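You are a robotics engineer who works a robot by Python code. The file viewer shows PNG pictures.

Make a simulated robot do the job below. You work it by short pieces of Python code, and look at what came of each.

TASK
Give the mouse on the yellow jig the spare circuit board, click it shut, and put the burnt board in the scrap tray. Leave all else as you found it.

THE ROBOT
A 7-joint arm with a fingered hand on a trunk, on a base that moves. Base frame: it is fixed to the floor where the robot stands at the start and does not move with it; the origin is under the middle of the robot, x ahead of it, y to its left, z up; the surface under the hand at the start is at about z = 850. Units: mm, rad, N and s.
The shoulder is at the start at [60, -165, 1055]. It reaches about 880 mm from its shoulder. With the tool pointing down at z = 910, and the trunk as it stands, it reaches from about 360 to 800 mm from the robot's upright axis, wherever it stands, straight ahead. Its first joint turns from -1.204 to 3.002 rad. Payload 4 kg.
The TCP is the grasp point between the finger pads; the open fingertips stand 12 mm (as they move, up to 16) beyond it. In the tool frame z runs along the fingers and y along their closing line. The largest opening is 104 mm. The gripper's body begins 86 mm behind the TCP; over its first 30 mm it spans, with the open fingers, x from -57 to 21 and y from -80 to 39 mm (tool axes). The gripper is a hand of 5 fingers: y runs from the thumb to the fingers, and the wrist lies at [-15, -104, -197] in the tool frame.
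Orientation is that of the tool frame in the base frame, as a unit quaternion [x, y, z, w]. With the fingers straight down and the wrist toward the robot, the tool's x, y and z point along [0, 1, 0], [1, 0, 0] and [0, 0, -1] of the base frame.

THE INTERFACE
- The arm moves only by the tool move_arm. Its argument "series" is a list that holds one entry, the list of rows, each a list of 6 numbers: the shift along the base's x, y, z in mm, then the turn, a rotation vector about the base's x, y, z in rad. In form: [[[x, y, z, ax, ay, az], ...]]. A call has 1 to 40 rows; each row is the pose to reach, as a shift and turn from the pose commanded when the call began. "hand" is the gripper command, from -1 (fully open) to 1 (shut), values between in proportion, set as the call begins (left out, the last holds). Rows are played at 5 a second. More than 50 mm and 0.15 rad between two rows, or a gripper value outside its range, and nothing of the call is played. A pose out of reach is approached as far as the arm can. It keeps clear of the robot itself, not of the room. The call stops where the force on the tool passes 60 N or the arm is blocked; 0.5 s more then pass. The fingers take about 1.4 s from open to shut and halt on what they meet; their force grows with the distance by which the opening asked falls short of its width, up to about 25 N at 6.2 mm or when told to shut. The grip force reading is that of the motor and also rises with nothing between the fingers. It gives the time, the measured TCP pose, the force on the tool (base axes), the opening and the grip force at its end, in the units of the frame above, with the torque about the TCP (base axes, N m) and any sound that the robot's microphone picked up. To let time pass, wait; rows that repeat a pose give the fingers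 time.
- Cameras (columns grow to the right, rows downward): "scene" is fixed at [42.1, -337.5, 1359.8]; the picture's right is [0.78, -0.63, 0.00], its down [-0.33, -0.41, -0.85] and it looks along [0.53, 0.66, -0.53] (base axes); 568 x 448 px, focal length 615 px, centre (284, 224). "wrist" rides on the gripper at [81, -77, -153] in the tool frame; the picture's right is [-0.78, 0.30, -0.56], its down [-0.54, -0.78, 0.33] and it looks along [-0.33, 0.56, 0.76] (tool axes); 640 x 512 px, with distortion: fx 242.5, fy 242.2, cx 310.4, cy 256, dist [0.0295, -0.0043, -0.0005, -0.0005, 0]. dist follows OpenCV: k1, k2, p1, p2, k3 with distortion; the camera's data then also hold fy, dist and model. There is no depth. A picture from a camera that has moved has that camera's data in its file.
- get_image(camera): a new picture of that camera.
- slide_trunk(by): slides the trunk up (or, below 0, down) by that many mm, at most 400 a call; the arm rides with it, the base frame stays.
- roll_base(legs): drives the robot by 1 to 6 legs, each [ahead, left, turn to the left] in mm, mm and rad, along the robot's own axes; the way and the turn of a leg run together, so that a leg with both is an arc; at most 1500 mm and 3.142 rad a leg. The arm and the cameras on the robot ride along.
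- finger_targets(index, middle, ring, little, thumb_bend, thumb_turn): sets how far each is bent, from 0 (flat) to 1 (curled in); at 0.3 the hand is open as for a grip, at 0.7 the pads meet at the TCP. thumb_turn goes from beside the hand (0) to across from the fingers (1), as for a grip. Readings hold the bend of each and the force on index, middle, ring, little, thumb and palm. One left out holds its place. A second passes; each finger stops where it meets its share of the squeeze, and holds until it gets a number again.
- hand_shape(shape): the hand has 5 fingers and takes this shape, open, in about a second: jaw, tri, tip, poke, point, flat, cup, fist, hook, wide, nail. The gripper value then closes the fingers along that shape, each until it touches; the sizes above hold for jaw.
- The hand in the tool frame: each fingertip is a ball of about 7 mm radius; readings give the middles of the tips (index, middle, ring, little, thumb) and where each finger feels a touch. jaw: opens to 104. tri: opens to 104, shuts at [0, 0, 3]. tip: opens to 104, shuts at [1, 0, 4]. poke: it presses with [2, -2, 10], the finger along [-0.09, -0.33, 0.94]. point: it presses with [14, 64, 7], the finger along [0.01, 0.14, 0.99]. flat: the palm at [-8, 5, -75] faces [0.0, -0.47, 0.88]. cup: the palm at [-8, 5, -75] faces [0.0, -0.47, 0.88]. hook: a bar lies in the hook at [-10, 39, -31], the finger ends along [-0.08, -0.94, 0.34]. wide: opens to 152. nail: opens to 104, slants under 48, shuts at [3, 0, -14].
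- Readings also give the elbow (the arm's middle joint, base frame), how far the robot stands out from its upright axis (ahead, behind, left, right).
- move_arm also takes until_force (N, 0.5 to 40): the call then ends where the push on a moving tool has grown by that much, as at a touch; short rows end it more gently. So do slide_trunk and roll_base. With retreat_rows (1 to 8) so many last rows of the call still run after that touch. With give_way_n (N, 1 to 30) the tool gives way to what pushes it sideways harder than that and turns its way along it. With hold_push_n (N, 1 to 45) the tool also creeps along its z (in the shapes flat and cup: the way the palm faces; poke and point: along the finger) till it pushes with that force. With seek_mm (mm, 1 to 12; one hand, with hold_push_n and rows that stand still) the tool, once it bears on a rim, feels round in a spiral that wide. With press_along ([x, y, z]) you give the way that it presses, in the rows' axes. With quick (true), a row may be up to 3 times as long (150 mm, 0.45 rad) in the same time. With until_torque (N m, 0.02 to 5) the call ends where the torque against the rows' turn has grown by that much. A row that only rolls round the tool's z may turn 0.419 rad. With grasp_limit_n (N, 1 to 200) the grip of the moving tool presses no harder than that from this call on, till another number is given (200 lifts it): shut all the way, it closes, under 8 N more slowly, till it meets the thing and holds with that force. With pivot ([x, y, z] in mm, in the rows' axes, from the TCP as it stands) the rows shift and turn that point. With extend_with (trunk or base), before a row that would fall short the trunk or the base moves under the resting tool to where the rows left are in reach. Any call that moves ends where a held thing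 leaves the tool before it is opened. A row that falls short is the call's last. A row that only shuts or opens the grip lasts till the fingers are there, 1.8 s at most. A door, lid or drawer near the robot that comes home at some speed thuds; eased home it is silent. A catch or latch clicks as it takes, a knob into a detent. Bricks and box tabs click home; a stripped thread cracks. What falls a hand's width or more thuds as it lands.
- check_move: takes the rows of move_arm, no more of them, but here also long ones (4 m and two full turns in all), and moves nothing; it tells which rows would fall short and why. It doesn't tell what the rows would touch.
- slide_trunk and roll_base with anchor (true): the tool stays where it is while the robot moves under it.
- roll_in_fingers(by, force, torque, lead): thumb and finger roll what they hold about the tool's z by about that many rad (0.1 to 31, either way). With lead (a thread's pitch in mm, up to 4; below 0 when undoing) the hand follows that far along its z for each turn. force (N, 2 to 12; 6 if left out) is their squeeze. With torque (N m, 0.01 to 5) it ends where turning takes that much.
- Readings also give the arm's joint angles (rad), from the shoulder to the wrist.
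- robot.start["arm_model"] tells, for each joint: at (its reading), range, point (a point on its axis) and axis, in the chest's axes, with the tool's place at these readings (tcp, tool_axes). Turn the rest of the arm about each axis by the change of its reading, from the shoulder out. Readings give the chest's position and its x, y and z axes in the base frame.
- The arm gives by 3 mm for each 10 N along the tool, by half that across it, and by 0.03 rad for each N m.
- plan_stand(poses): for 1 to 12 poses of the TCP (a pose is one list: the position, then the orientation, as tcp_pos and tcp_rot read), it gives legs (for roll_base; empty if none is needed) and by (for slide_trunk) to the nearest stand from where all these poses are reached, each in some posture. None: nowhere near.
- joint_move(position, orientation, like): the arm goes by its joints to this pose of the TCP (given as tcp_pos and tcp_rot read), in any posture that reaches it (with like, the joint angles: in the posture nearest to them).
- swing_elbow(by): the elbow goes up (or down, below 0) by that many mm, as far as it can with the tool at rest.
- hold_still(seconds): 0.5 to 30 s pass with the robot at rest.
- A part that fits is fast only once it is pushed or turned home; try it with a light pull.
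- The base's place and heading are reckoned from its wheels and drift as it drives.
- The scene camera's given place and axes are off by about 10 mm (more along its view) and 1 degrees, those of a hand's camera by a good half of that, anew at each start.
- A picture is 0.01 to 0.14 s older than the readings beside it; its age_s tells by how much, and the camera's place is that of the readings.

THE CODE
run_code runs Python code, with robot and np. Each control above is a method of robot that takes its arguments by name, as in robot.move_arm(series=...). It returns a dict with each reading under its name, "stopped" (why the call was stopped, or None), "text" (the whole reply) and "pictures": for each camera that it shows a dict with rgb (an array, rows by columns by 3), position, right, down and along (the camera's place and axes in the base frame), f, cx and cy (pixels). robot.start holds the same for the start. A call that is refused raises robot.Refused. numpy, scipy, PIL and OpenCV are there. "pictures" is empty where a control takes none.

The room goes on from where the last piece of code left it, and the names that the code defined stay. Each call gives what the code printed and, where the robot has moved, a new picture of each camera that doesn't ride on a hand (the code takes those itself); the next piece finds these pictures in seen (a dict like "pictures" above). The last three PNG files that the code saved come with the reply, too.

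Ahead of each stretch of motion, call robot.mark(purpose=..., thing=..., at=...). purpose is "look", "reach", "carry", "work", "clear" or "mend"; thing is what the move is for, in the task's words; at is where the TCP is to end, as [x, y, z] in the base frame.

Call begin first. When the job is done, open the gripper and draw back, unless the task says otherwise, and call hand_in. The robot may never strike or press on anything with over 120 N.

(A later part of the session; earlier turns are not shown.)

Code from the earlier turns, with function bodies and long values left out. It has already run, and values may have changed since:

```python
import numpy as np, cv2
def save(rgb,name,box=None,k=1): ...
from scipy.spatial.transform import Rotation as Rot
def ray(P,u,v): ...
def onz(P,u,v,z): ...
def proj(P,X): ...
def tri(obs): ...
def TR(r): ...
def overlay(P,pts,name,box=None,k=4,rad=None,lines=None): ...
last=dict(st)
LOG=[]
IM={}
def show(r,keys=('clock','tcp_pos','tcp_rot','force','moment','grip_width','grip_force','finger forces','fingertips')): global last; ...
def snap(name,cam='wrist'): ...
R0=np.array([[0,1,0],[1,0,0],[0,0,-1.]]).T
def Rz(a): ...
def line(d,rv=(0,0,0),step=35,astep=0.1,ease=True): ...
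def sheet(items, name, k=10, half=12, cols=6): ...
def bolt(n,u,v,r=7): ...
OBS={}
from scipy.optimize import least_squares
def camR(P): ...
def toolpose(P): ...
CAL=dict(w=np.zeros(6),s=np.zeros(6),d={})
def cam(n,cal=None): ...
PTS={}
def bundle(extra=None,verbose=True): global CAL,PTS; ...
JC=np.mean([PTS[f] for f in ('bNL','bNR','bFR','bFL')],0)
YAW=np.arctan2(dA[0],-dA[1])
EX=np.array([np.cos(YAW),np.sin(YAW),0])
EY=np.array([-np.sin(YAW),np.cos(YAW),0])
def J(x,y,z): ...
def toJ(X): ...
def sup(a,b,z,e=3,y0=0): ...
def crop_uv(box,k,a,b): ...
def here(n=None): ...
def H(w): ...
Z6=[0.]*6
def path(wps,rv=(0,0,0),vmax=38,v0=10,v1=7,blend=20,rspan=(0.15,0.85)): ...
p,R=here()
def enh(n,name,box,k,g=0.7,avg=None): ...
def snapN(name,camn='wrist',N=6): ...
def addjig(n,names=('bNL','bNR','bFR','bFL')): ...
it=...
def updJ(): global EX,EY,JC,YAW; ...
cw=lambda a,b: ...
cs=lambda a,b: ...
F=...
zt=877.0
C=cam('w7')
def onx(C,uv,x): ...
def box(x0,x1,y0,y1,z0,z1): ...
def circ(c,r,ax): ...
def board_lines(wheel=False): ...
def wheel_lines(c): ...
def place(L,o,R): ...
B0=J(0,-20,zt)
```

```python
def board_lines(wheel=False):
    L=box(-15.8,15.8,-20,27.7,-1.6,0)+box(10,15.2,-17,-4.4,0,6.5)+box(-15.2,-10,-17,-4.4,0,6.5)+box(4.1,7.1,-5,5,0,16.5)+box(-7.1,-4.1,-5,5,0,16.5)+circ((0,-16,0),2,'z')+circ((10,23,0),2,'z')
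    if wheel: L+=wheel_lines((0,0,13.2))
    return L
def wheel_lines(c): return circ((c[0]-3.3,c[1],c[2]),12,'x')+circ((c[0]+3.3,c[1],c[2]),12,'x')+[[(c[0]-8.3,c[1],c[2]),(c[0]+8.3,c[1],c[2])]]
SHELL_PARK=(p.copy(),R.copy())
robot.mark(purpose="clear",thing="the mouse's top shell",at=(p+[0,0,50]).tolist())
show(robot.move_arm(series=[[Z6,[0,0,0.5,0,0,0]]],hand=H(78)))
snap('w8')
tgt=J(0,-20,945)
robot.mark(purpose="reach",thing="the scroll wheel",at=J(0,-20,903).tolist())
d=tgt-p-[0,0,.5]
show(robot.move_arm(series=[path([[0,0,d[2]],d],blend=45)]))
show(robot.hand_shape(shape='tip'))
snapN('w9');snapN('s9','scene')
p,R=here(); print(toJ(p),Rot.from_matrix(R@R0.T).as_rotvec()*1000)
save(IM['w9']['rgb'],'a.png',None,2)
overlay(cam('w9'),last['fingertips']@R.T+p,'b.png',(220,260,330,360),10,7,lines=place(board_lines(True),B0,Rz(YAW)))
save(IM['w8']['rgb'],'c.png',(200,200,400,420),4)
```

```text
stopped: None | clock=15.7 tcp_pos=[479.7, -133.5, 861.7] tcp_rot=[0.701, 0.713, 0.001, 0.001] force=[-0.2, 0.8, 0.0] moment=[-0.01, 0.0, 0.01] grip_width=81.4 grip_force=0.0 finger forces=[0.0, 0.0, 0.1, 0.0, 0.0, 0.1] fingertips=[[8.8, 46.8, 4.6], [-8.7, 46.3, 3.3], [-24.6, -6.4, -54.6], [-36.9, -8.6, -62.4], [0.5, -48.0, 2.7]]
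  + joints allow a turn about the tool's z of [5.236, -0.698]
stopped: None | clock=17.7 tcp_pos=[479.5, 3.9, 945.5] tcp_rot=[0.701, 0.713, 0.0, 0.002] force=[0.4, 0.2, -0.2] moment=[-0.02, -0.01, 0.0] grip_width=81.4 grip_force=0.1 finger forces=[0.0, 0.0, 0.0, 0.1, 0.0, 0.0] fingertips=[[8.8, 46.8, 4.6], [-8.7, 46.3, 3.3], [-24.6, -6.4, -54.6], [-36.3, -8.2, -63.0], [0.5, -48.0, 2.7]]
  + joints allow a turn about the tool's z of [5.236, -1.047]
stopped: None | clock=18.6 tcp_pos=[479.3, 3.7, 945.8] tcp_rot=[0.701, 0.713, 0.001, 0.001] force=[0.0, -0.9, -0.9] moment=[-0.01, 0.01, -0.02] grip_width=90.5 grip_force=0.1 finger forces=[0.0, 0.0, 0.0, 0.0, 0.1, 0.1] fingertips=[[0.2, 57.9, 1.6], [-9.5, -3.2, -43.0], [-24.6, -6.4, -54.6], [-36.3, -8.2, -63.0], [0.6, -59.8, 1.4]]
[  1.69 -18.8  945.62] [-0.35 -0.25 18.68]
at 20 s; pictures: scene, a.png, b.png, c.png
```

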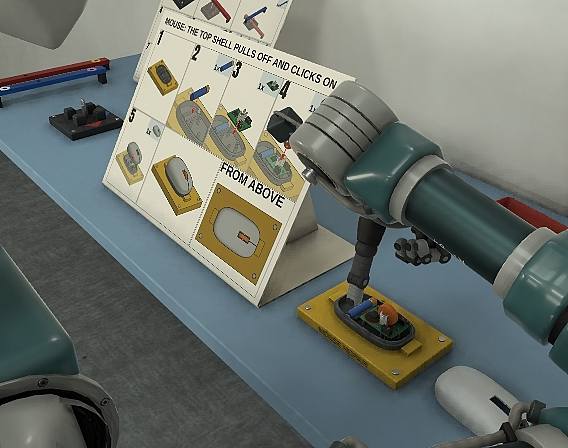

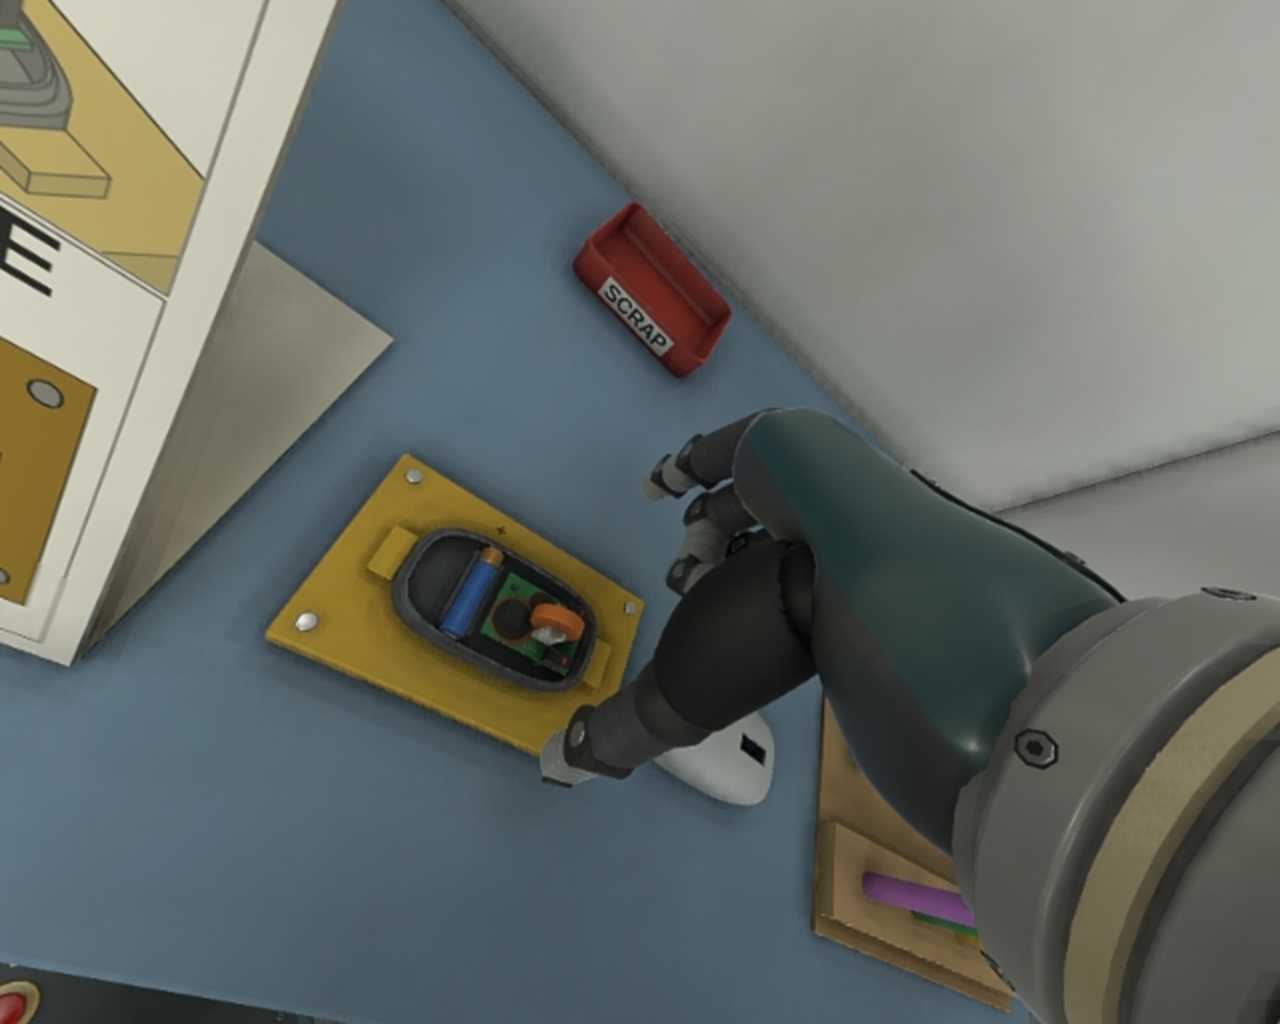

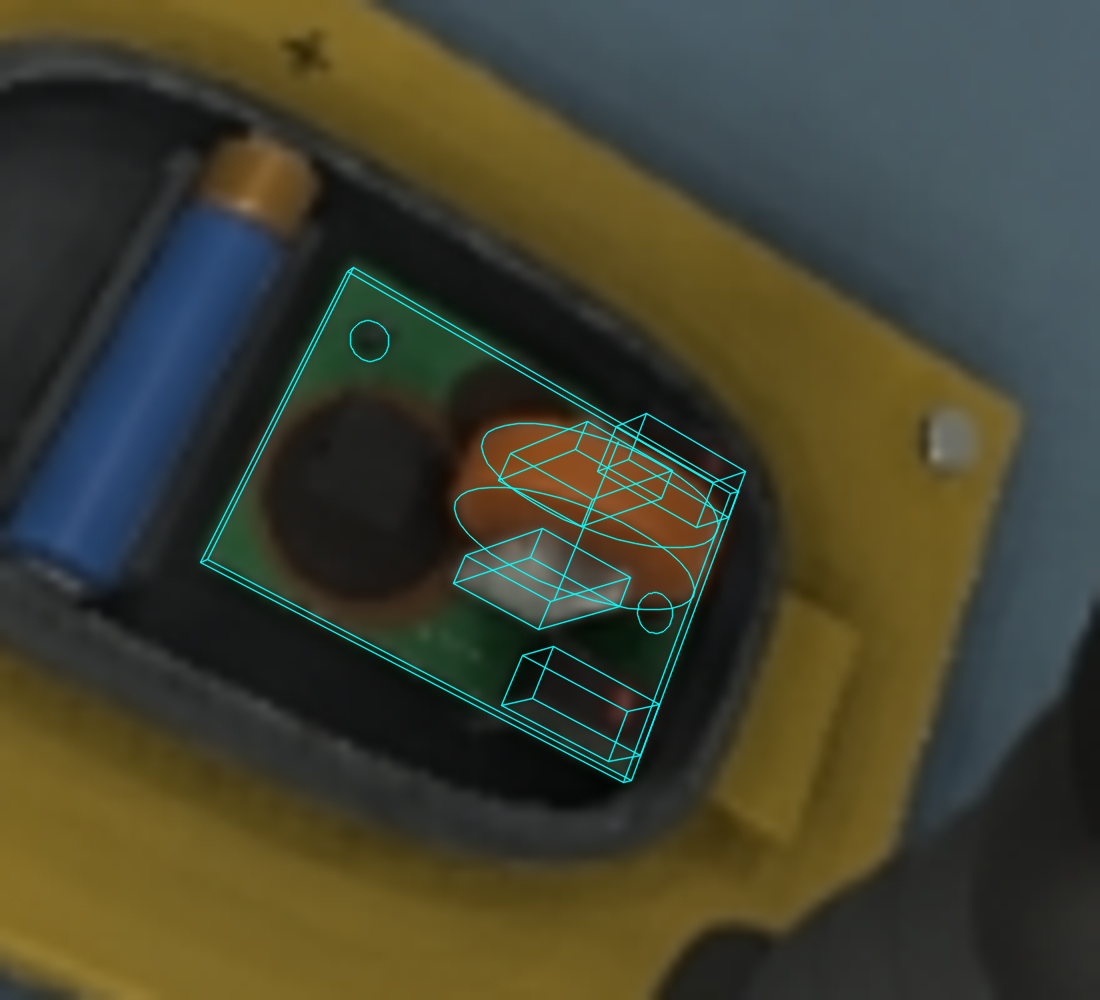

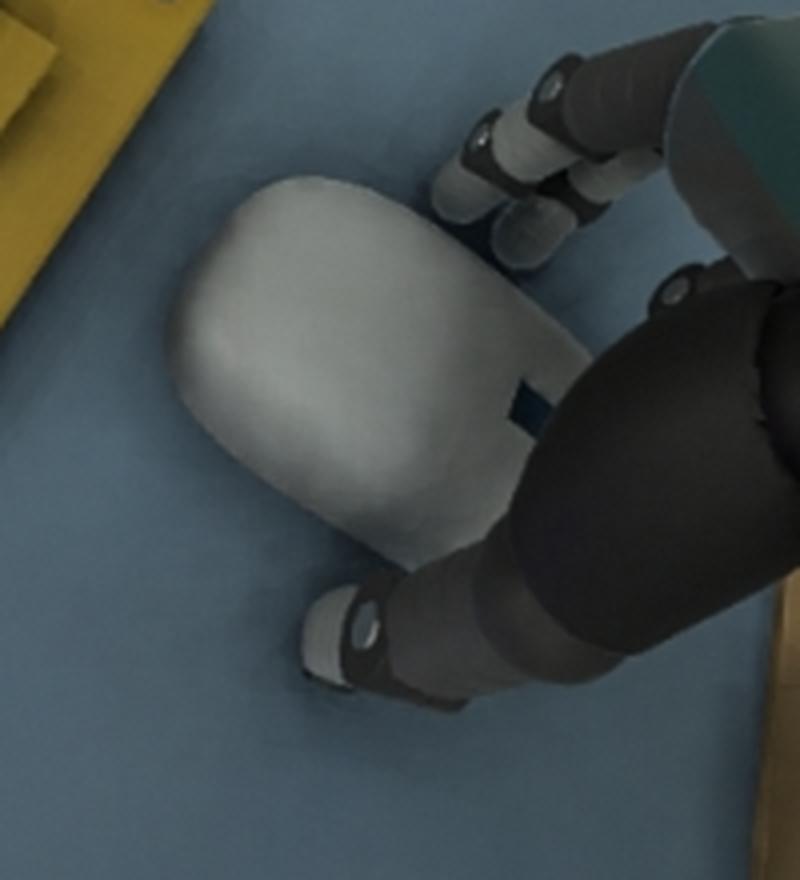

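```python
def locate(n,names=('bNL','bNR','bFR','bFL'),verbose=True):
    C=cam(n); ob={}
    for f in names:
        u,v=proj(C,PTS[f])[0]
        if not(12<u<628 and 12<v<500): continue
        rad=max(np.linalg.norm(proj(C,PTS[f]+e)[0]-[u,v]) for e in ([3.5,0,0],[0,3.5,0]))
        ob[f]=bolt(n,u,v,int(rad+3.2))
    def res(d):
        Q=cam(n,dict(CAL,d={n:d})); return np.r_[np.concatenate([(proj(Q,PTS[f])[0]-ob[f])/.3 for f in ob]),d/np.array([.8,.8,.5,.001,.001,.001])]
    s=least_squares(res,np.zeros(6),x_scale=[1,1,1,.001,.001,.001],loss='soft_l1'); CAL['d'][n]=s.x; Q=cam(n)
    if verbose: print(n,'corr',s.x[:3],'res px',np.round(s.fun[:-6]*.3,1),'tcp in J',toJ(Q['p']),'rot',Rot.from_matrix(Q['R']@R0.T).as_rotvec()*1000)
    return Q['p'],Q['R']
p,R=locate('w9',('bNL','bFL','bFR'))
tgt=J(0,-20.5,911)
show(robot.move_arm(series=[line(tgt-p,step=8)+[list(map(float,np.r_[tgt-p,0,0,0]))]],hand=H(20)))
snapN('w10');snapN('s10','scene')
p,R=locate('w10',('bNL','bFL'))
T=last['fingertips']@R.T+p; print('tips J',toJ(T[0]),toJ(T[4]))
overlay(cam('w10'),T[[0,4]],'a.png',(250,250,360,360),10,7,lines=place(board_lines(True),B0,Rz(YAW)))
overlay(cam('s10'),T[[0,4]],'b.png',(345,270,420,350),13,7,lines=place(board_lines(True),B0,Rz(YAW)))
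```

```text
w9 corr [-0.24 -0.07 -0.15] res px [-0.  -0.1  0.1  0.1 -0.1  0.1] tcp in J [  1.45 -18.87 945.47] rot [-0.27 -0.2  18.52]
stopped: None | clock=24.0 tcp_pos=[478.7, 0.3, 911.7] tcp_rot=[0.701, 0.713, 0.0, 0.0] force=[0.8, -0.1, 0.6] moment=[-0.03, 0.0, -0.01] grip_width=19.1 grip_force=0.0 finger forces=[0.1, 0.0, 0.0, 0.0, 0.0, 0.0] fingertips=[[1.6, 8.1, 1.0], [-8.7, -3.9, -47.8], [-25.4, -7.3, -57.1], [-36.3, -8.2, -63.0], [1.0, -10.7, 0.6]]
  + joints allow a turn about the tool's z of [5.236, -1.047]
w10 corr [-0.81 -0.02 -0.16] res px [ 0.   0.  -0.1  0.1] tcp in J [  0.19 -21.76 912.04] rot [-0.49 -2.05 17.12]
tips J [  8.29 -20.2  911.05] [-10.51 -20.72 911.41]
at 24 s; pictures: scene, a.png, b.png
```

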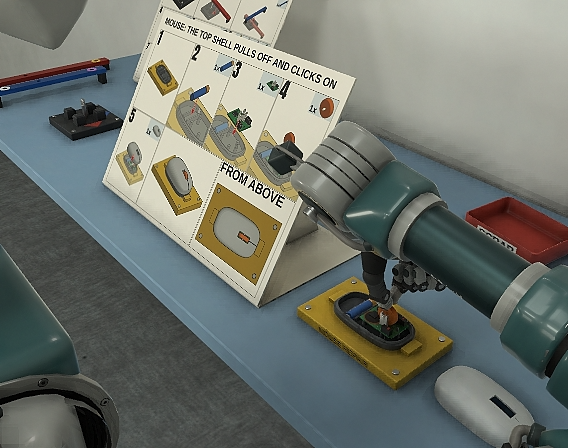

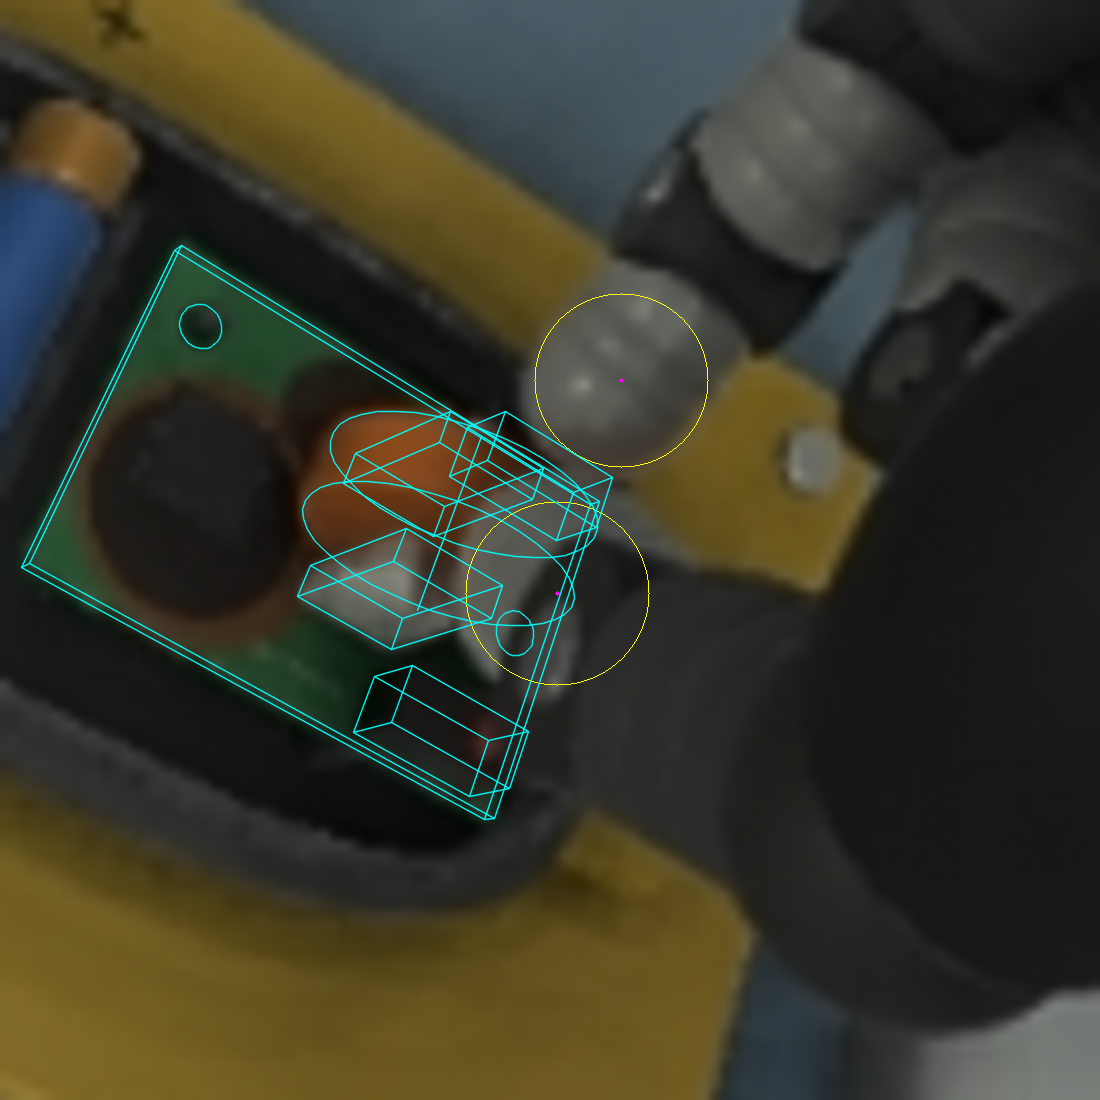

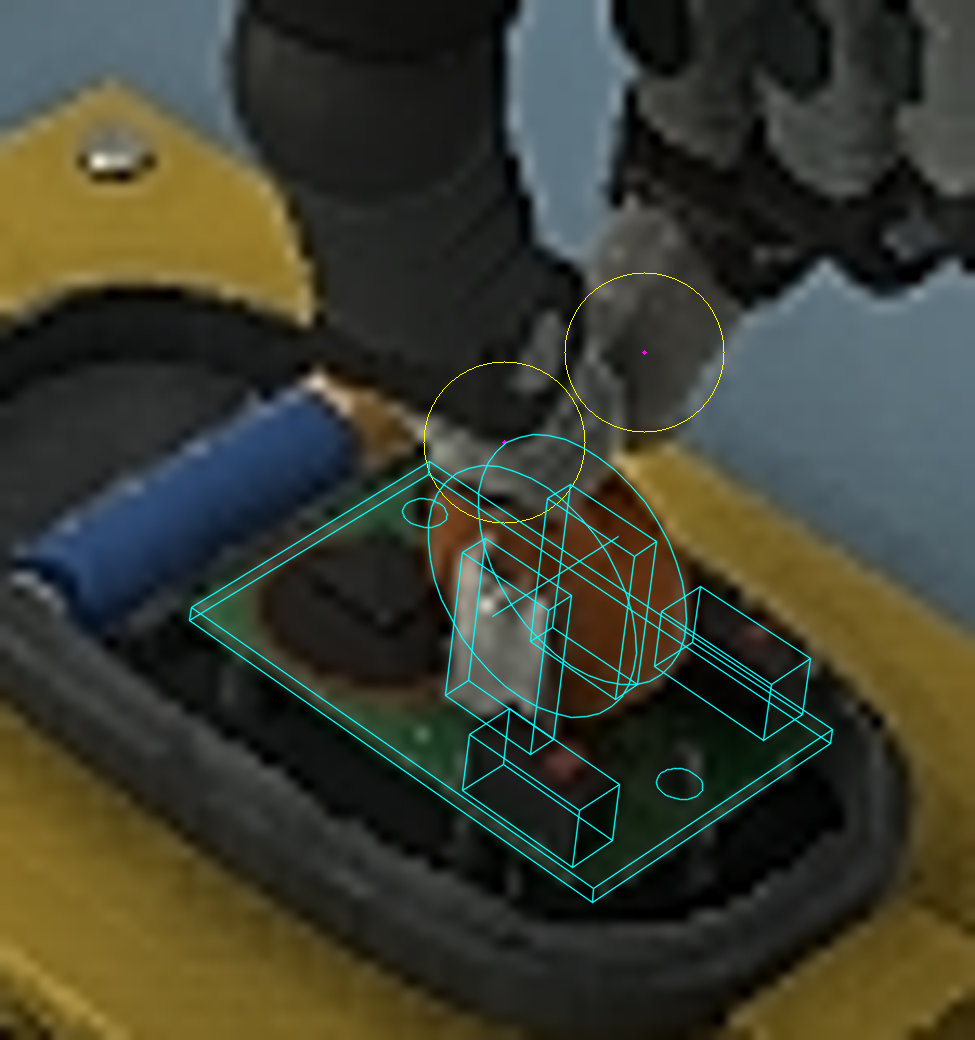

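```python
for r in LOG: print(r['clock'],r['shape'],r['grip_width'],r['bend'],r['fingertips'][0],r['fingertips'][4])
enh('w10','a.png',(270,230,380,360),9)
enh('s10','b.png',(350,250,430,340),12)
```

```text
0.9 tri 102.1 [0.31, 0.3, 0.92, 0.92, 0.3, 0.97] [9.2, 57.4, 3.5] [-0.4, -58.4, 1.3]
2.8 tri 102.1 [0.31, 0.3, 0.95, 0.96, 0.3, 0.97] [9.2, 57.4, 3.5] [0.1, -60.0, 2.3]
3.8 tri 102.1 [0.31, 0.3, 0.95, 0.96, 0.3, 0.97] [9.2, 57.4, 3.5] [0.1, -60.0, 2.3]
5.2 tri 79.1 [0.39, 0.4, 0.95, 0.96, 0.4, 0.99] [9.8, 47.3, 4.3] [0.8, -47.9, 3.0]
5.8 tri 79.1 [0.39, 0.4, 0.95, 0.96, 0.4, 0.99] [9.8, 47.3, 4.3] [0.8, -47.9, 3.0]
7.7 tri 48.5 [0.5, 0.5, 0.98, 0.99, 0.53, 1.0] [9.5, 31.8, 3.3] [0.0, -34.4, 2.7]
9.6 tri 45.7 [0.51, 0.51, 1.0, 1.0, 0.54, 1.0] [9.5, 31.8, 3.3] [0.0, -34.4, 2.7]
11.9 tri 45.7 [0.51, 0.51, 1.0, 1.0, 0.55, 1.0] [9.5, 31.8, 3.3] [0.0, -34.4, 2.7]
13.8 tri 46.0 [0.5, 0.51, 1.0, 1.0, 0.55, 0.99] [8.6, 32.4, 4.5] [3.6, -33.9, 3.1]
15.7 tri 81.4 [0.39, 0.4, 0.95, 0.96, 0.38, 0.99] [8.8, 46.8, 4.6] [0.5, -48.0, 2.7]
17.7 tri 81.4 [0.39, 0.4, 0.95, 0.96, 0.38, 0.99] [8.8, 46.8, 4.6] [0.5, -48.0, 2.7]
18.6 tip 90.5 [0.31, 0.9, 0.95, 0.96, 0.35, 0.98] [0.2, 57.9, 1.6] [0.6, -59.8, 1.4]
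24.0 tip 19.1 [0.71, 0.94, 0.96, 0.97, 0.63, 1.0] [1.6, 8.1, 1.0] [1.0, -10.7, 0.6]
at 24 s; pictures: a.png, b.png
```

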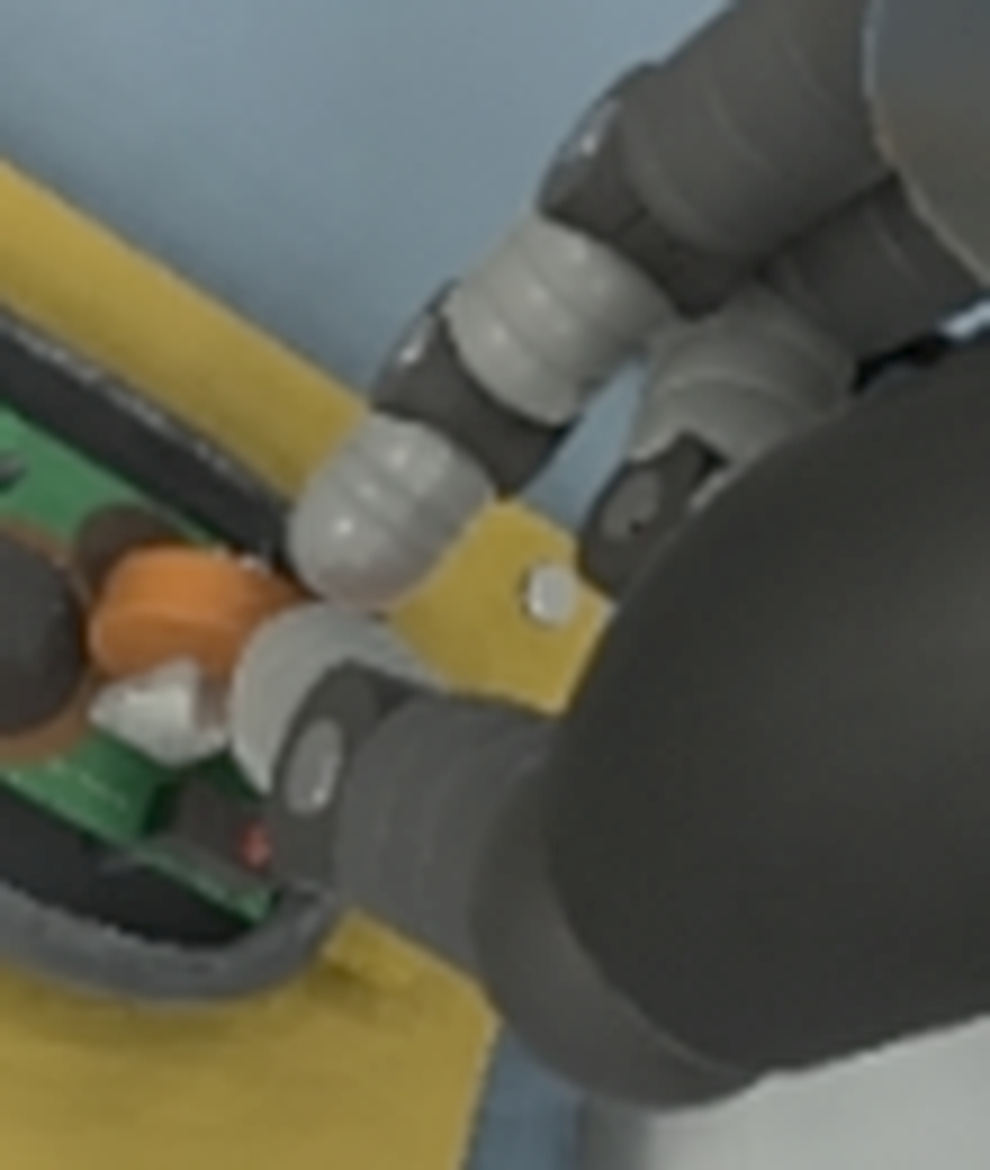

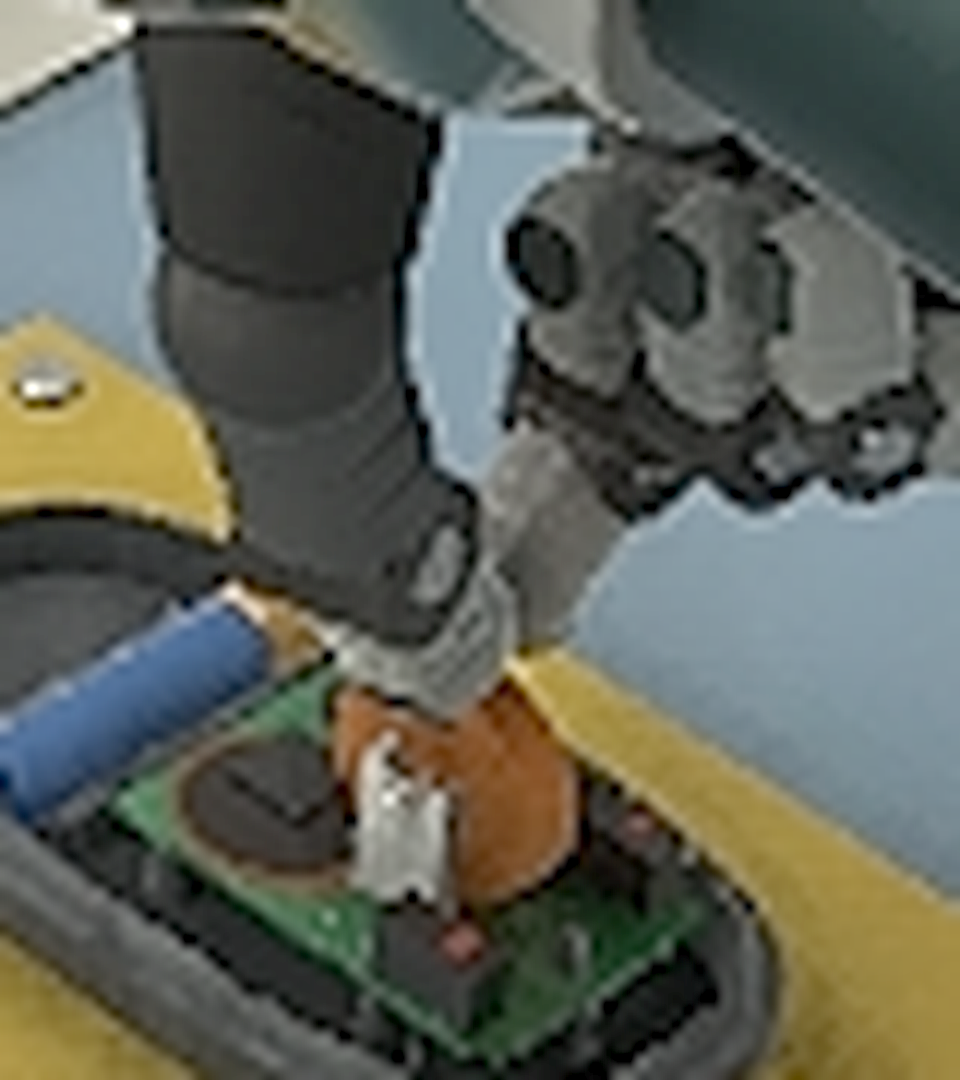

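```python
show(robot.move_arm(series=[[[0.5,0.2,-1,0,0,0],[1,0.4,-3,0,0,0]]],hand=H(29)))
snapN('w11');snapN('s11','scene')
p,R=locate('w11',('bNL','bFL'))
T=last['fingertips']@R.T+p; print('tips J',toJ(T[0]),toJ(T[4]),last['bend'])
overlay(cam('w11'),T[[0,4]],'a.png',(250,250,360,360),10,7,lines=place(board_lines(True),B0,Rz(YAW)))
overlay(cam('s11'),T[[0,4]],'b.png',(345,270,420,350),13,7,lines=place(board_lines(True),B0,Rz(YAW)))
```

```text
stopped: None | clock=25.0 tcp_pos=[479.2, 0.4, 910.0] tcp_rot=[0.701, 0.713, 0.001, 0.001] force=[-0.4, -0.6, -0.5] moment=[0.01, 0.0, 0.0] grip_width=27.7 grip_force=0.1 finger forces=[0.0, 0.0, 0.1, 0.0, 0.0, 0.1] fingertips=[[1.3, 21.0, 4.2], [-9.1, -4.6, -47.6], [-25.1, -7.3, -55.1], [-36.3, -8.2, -63.0], [-1.0, -22.9, 3.0]]
  + joints allow a turn about the tool's z of [5.236, -1.047]
w11 corr [ 0.15 -0.21 -0.2 ] res px [ 0.1 -0.1 -0.1  0.2] tcp in J [  0.84 -22.01 909.02] rot [ 0.17 -0.58 17.22]
tips J [ 21.84 -20.79 904.83] [-22.07 -22.92 906.  ] [0.59, 0.93, 0.95, 0.96, 0.6, 1.0]
at 25 s; pictures: scene, a.png, b.png
```

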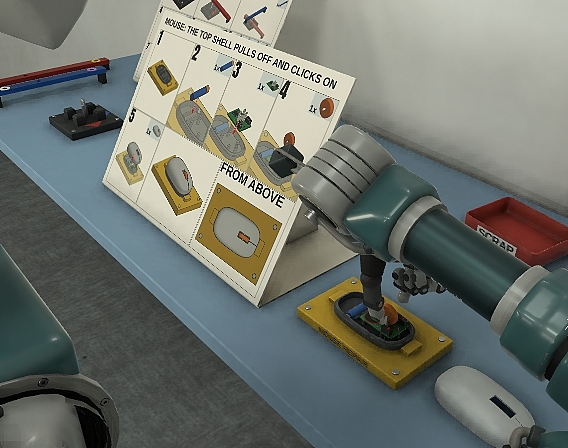

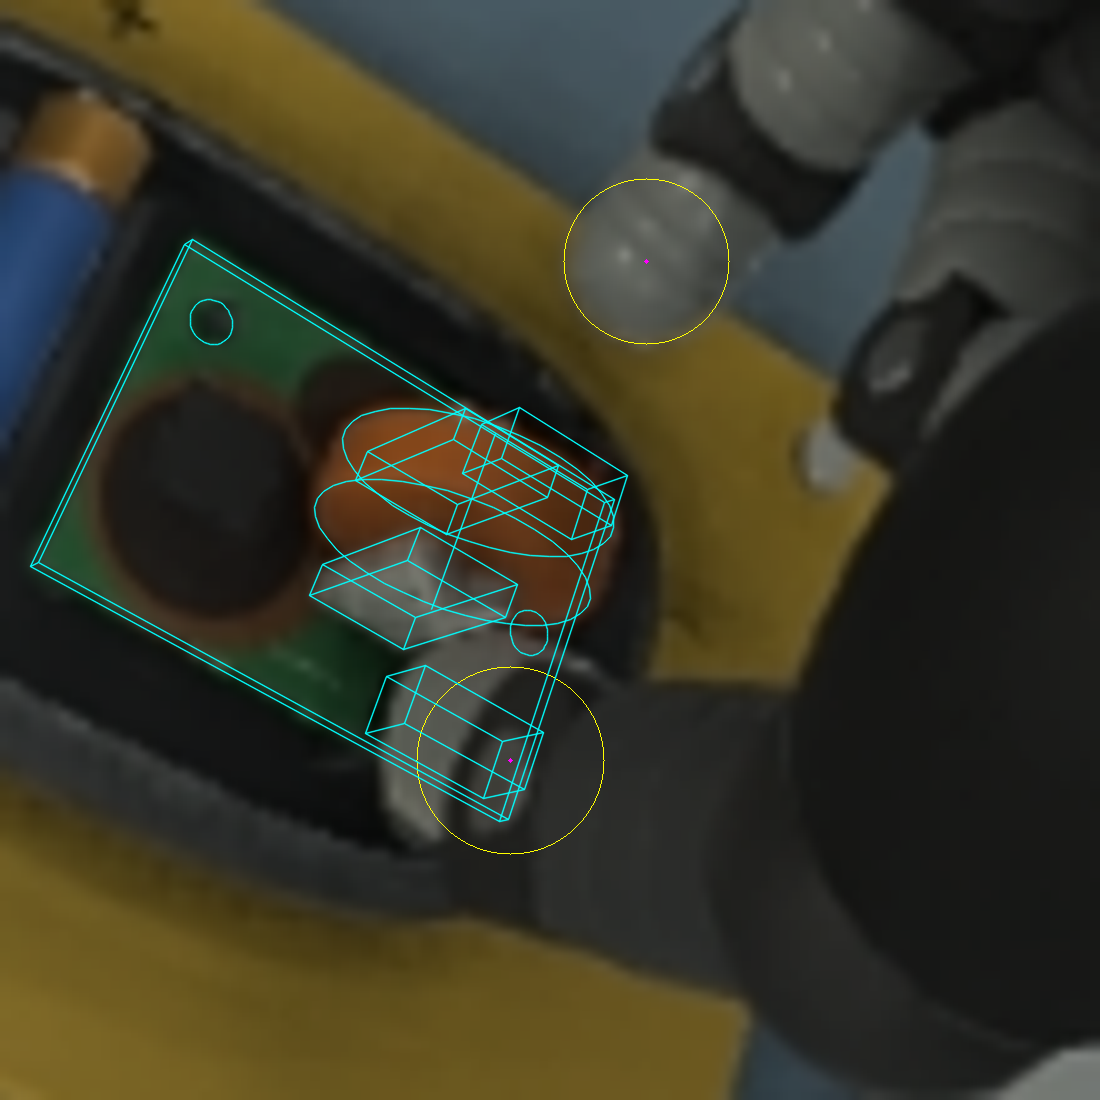

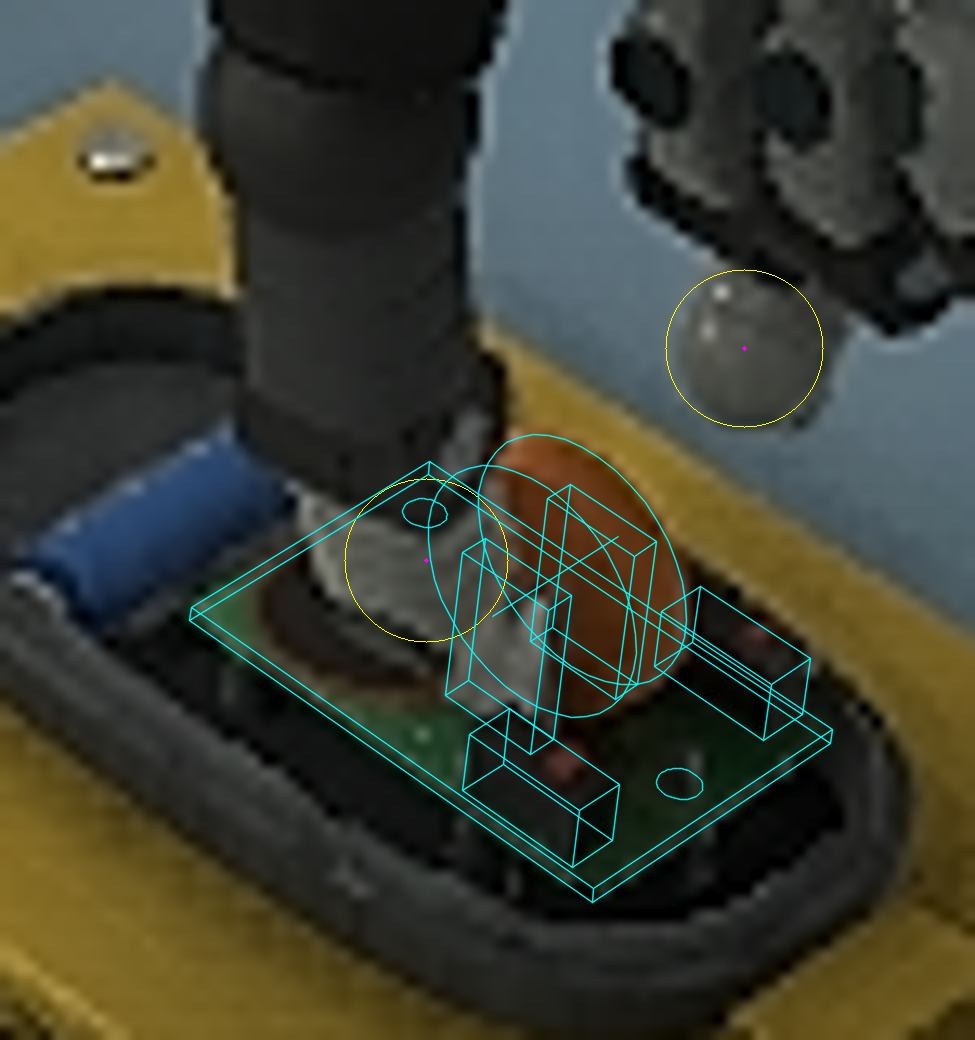

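```python
d=J(0.5,-21,903.2)-p
show(robot.move_arm(series=[[list(map(float,np.r_[d*0.6,0,0,0])),list(map(float,np.r_[d,0,0,0]))]]))
show(robot.move_arm(series=[[Z6,Z6,Z6]],hand=1,grasp_limit_n=7))
snapN('w12');snapN('s12','scene')
p,R=locate('w12',('bNL','bFL'))
T=last['fingertips']@R.T+p; print('tips J',toJ(T[0]),toJ(T[4]),last['bend'])
for t in last['touch']:
    if t is not None: print('touch J',toJ(R@np.array(t)+p))
overlay(cam('w12'),T[[0,4]],'a.png',(250,250,360,360),10,7,lines=place(board_lines(True),B0,Rz(YAW)))
overlay(cam('s12'),T[[0,4]],'b.png',(345,270,420,350),13,7,lines=place(board_lines(True),B0,Rz(YAW)))
```

```text
stopped: None | clock=25.7 tcp_pos=[478.3, 1.2, 902.0] tcp_rot=[0.701, 0.713, 0.001, 0.001] force=[0.4, -0.3, -0.3] moment=[0.04, 0.02, 0.01] grip_width=27.7 grip_force=0.0 finger forces=[0.0, 0.0, 0.0, 0.0, 0.1, 0.0] fingertips=[[1.3, 21.0, 4.2], [-9.1, -4.6, -47.6], [-25.1, -7.3, -55.1], [-36.3, -8.2, -63.0], [-1.0, -22.9, 3.0]]
  + joints allow a turn about the tool's z of [5.236, -1.047]
stopped: None | clock=27.8 tcp_pos=[479.4, 1.5, 902.5] tcp_rot=[0.701, 0.713, 0.001, 0.001] force=[0.3, 0.6, 2.0] moment=[-0.01, 0.02, -0.07] grip_width=3.1 grip_force=2.6 finger forces=[4.3, 0.1, 0.1, 0.1, 4.0, 0.1] fingertips=[[1.0, 8.2, 4.4], [-9.4, -3.3, -54.1], [-25.3, -6.4, -62.0], [-36.2, -7.4, -67.5], [-0.4, -9.3, 3.0]]
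  + mean force [-0.18, -0.21, 1.01]
  + touch [[1.2, 5.4, 6.1], None, None, None, [0.3, -3.9, 5.1]]
  + joints allow a turn about the tool's z of [5.236, -1.047]
w12 corr [-0.81  0.36  0.08] res px [-0.1  0.1  0.1 -0.1] tcp in J [  0.48 -20.07 902.49] rot [ 0.7  -2.28 17.88]
tips J [  8.69 -19.1  898.11] [ -8.82 -20.44 899.47] [0.67, 0.97, 1.0, 1.0, 0.69, 1.0]
touch J [  5.89 -18.89 896.41]
touch J [ -3.41 -19.76 897.39]
at 28 s; pictures: scene, a.png, b.png
```

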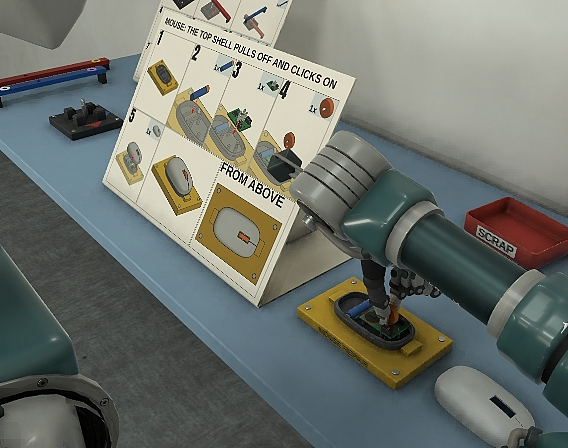

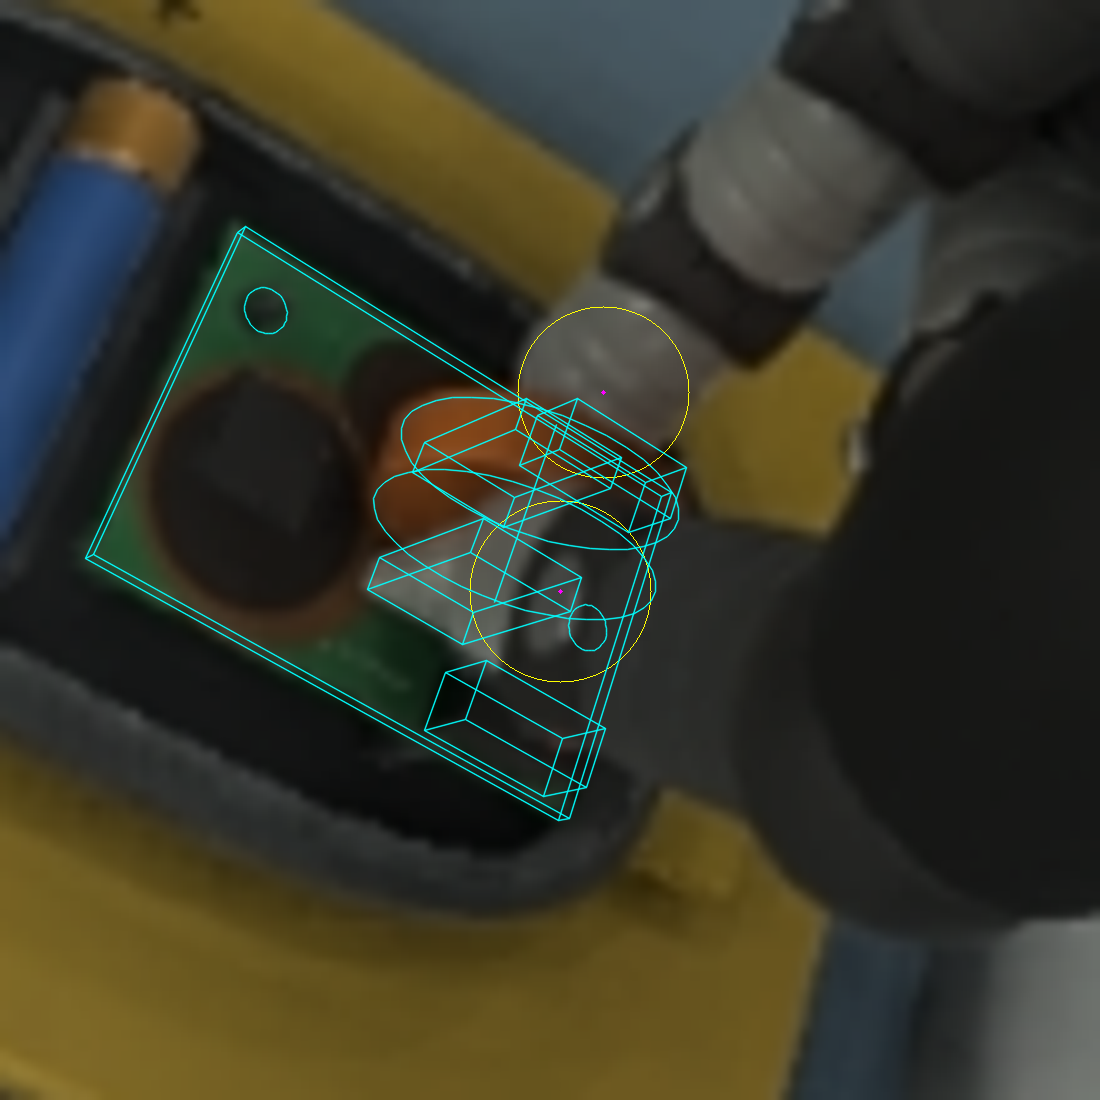

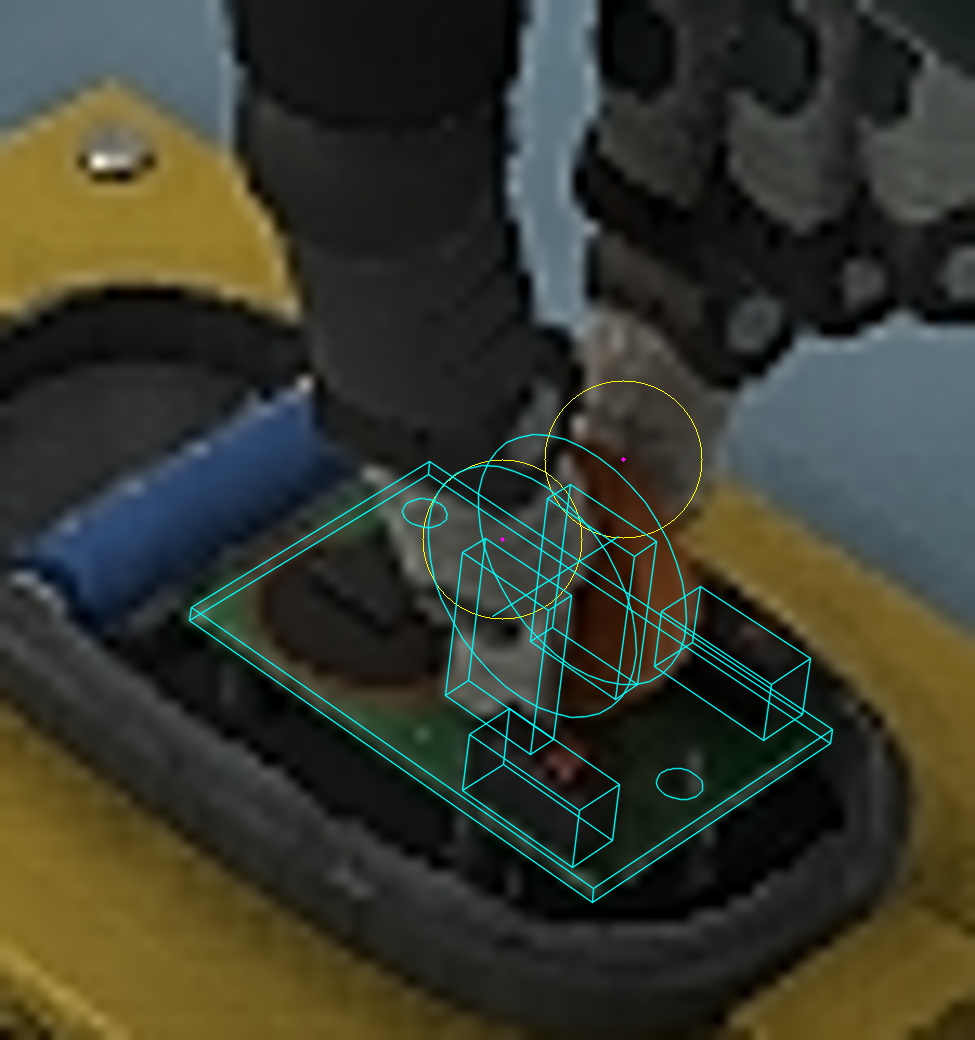

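```python
WHEEL_GRIP=(p.copy(),R.copy())
robot.mark(purpose="carry",thing="the scroll wheel",at=[590,0,875])
show(robot.move_arm(series=[[[0,0,z,0,0,0] for z in (1,2.5,5,9,14,20)]],until_force=8))
snapN('w13');snapN('s13','scene')
p,R=locate('w13',('bNL','bFL'))
T=last['fingertips']@R.T+p; print('tips J',toJ(T[0]),toJ(T[4]),last['bend'])
WG=WHEEL_GRIP[1].T@(J(0.3,-20,890.4)-WHEEL_GRIP[0]); print('wheel in tool',WG)
overlay(cam('w13'),None,'a.png',(250,250,360,360),10,7,lines=place(wheel_lines((0,0,0)),p+R@WG,Rz(YAW)))
overlay(cam('s13'),None,'b.png',(345,270,420,350),13,7,lines=place(wheel_lines((0,0,0)),p+R@WG,Rz(YAW)))
```

```text
stopped: None | clock=29.4 tcp_pos=[477.4, 2.4, 922.5] tcp_rot=[0.701, 0.713, 0.001, 0.0] force=[0.2, 0.0, 0.1] moment=[0.02, 0.0, -0.01] grip_width=2.7 grip_force=3.4 finger forces=[3.1, 0.1, 0.0, 0.1, 3.2, 0.0] fingertips=[[1.0, 8.2, 4.4], [-9.4, -3.3, -54.1], [-24.9, -7.0, -61.0], [-36.6, -7.0, -66.8], [-0.4, -9.3, 3.0]]
  + touch [[0.4, 5.3, 4.3], None, None, None, [-0.2, -2.7, 4.5]]
  + joints allow a turn about the tool's z of [5.236, -1.047]
w13 corr [-0.26 -0.1   0.03] res px [-0.   0.1  0.  -0. ] tcp in J [ -0.82 -19.65 922.54] rot [ 0.81 -1.1  17.57]
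tips J [  7.38 -18.68 918.15] [-10.12 -20.02 919.53] [0.67, 0.97, 0.99, 1.0, 0.69, 1.0]
wheel in tool [ 0.06 -0.2  12.09]
at 29 s; pictures: scene, a.png, b.png
```

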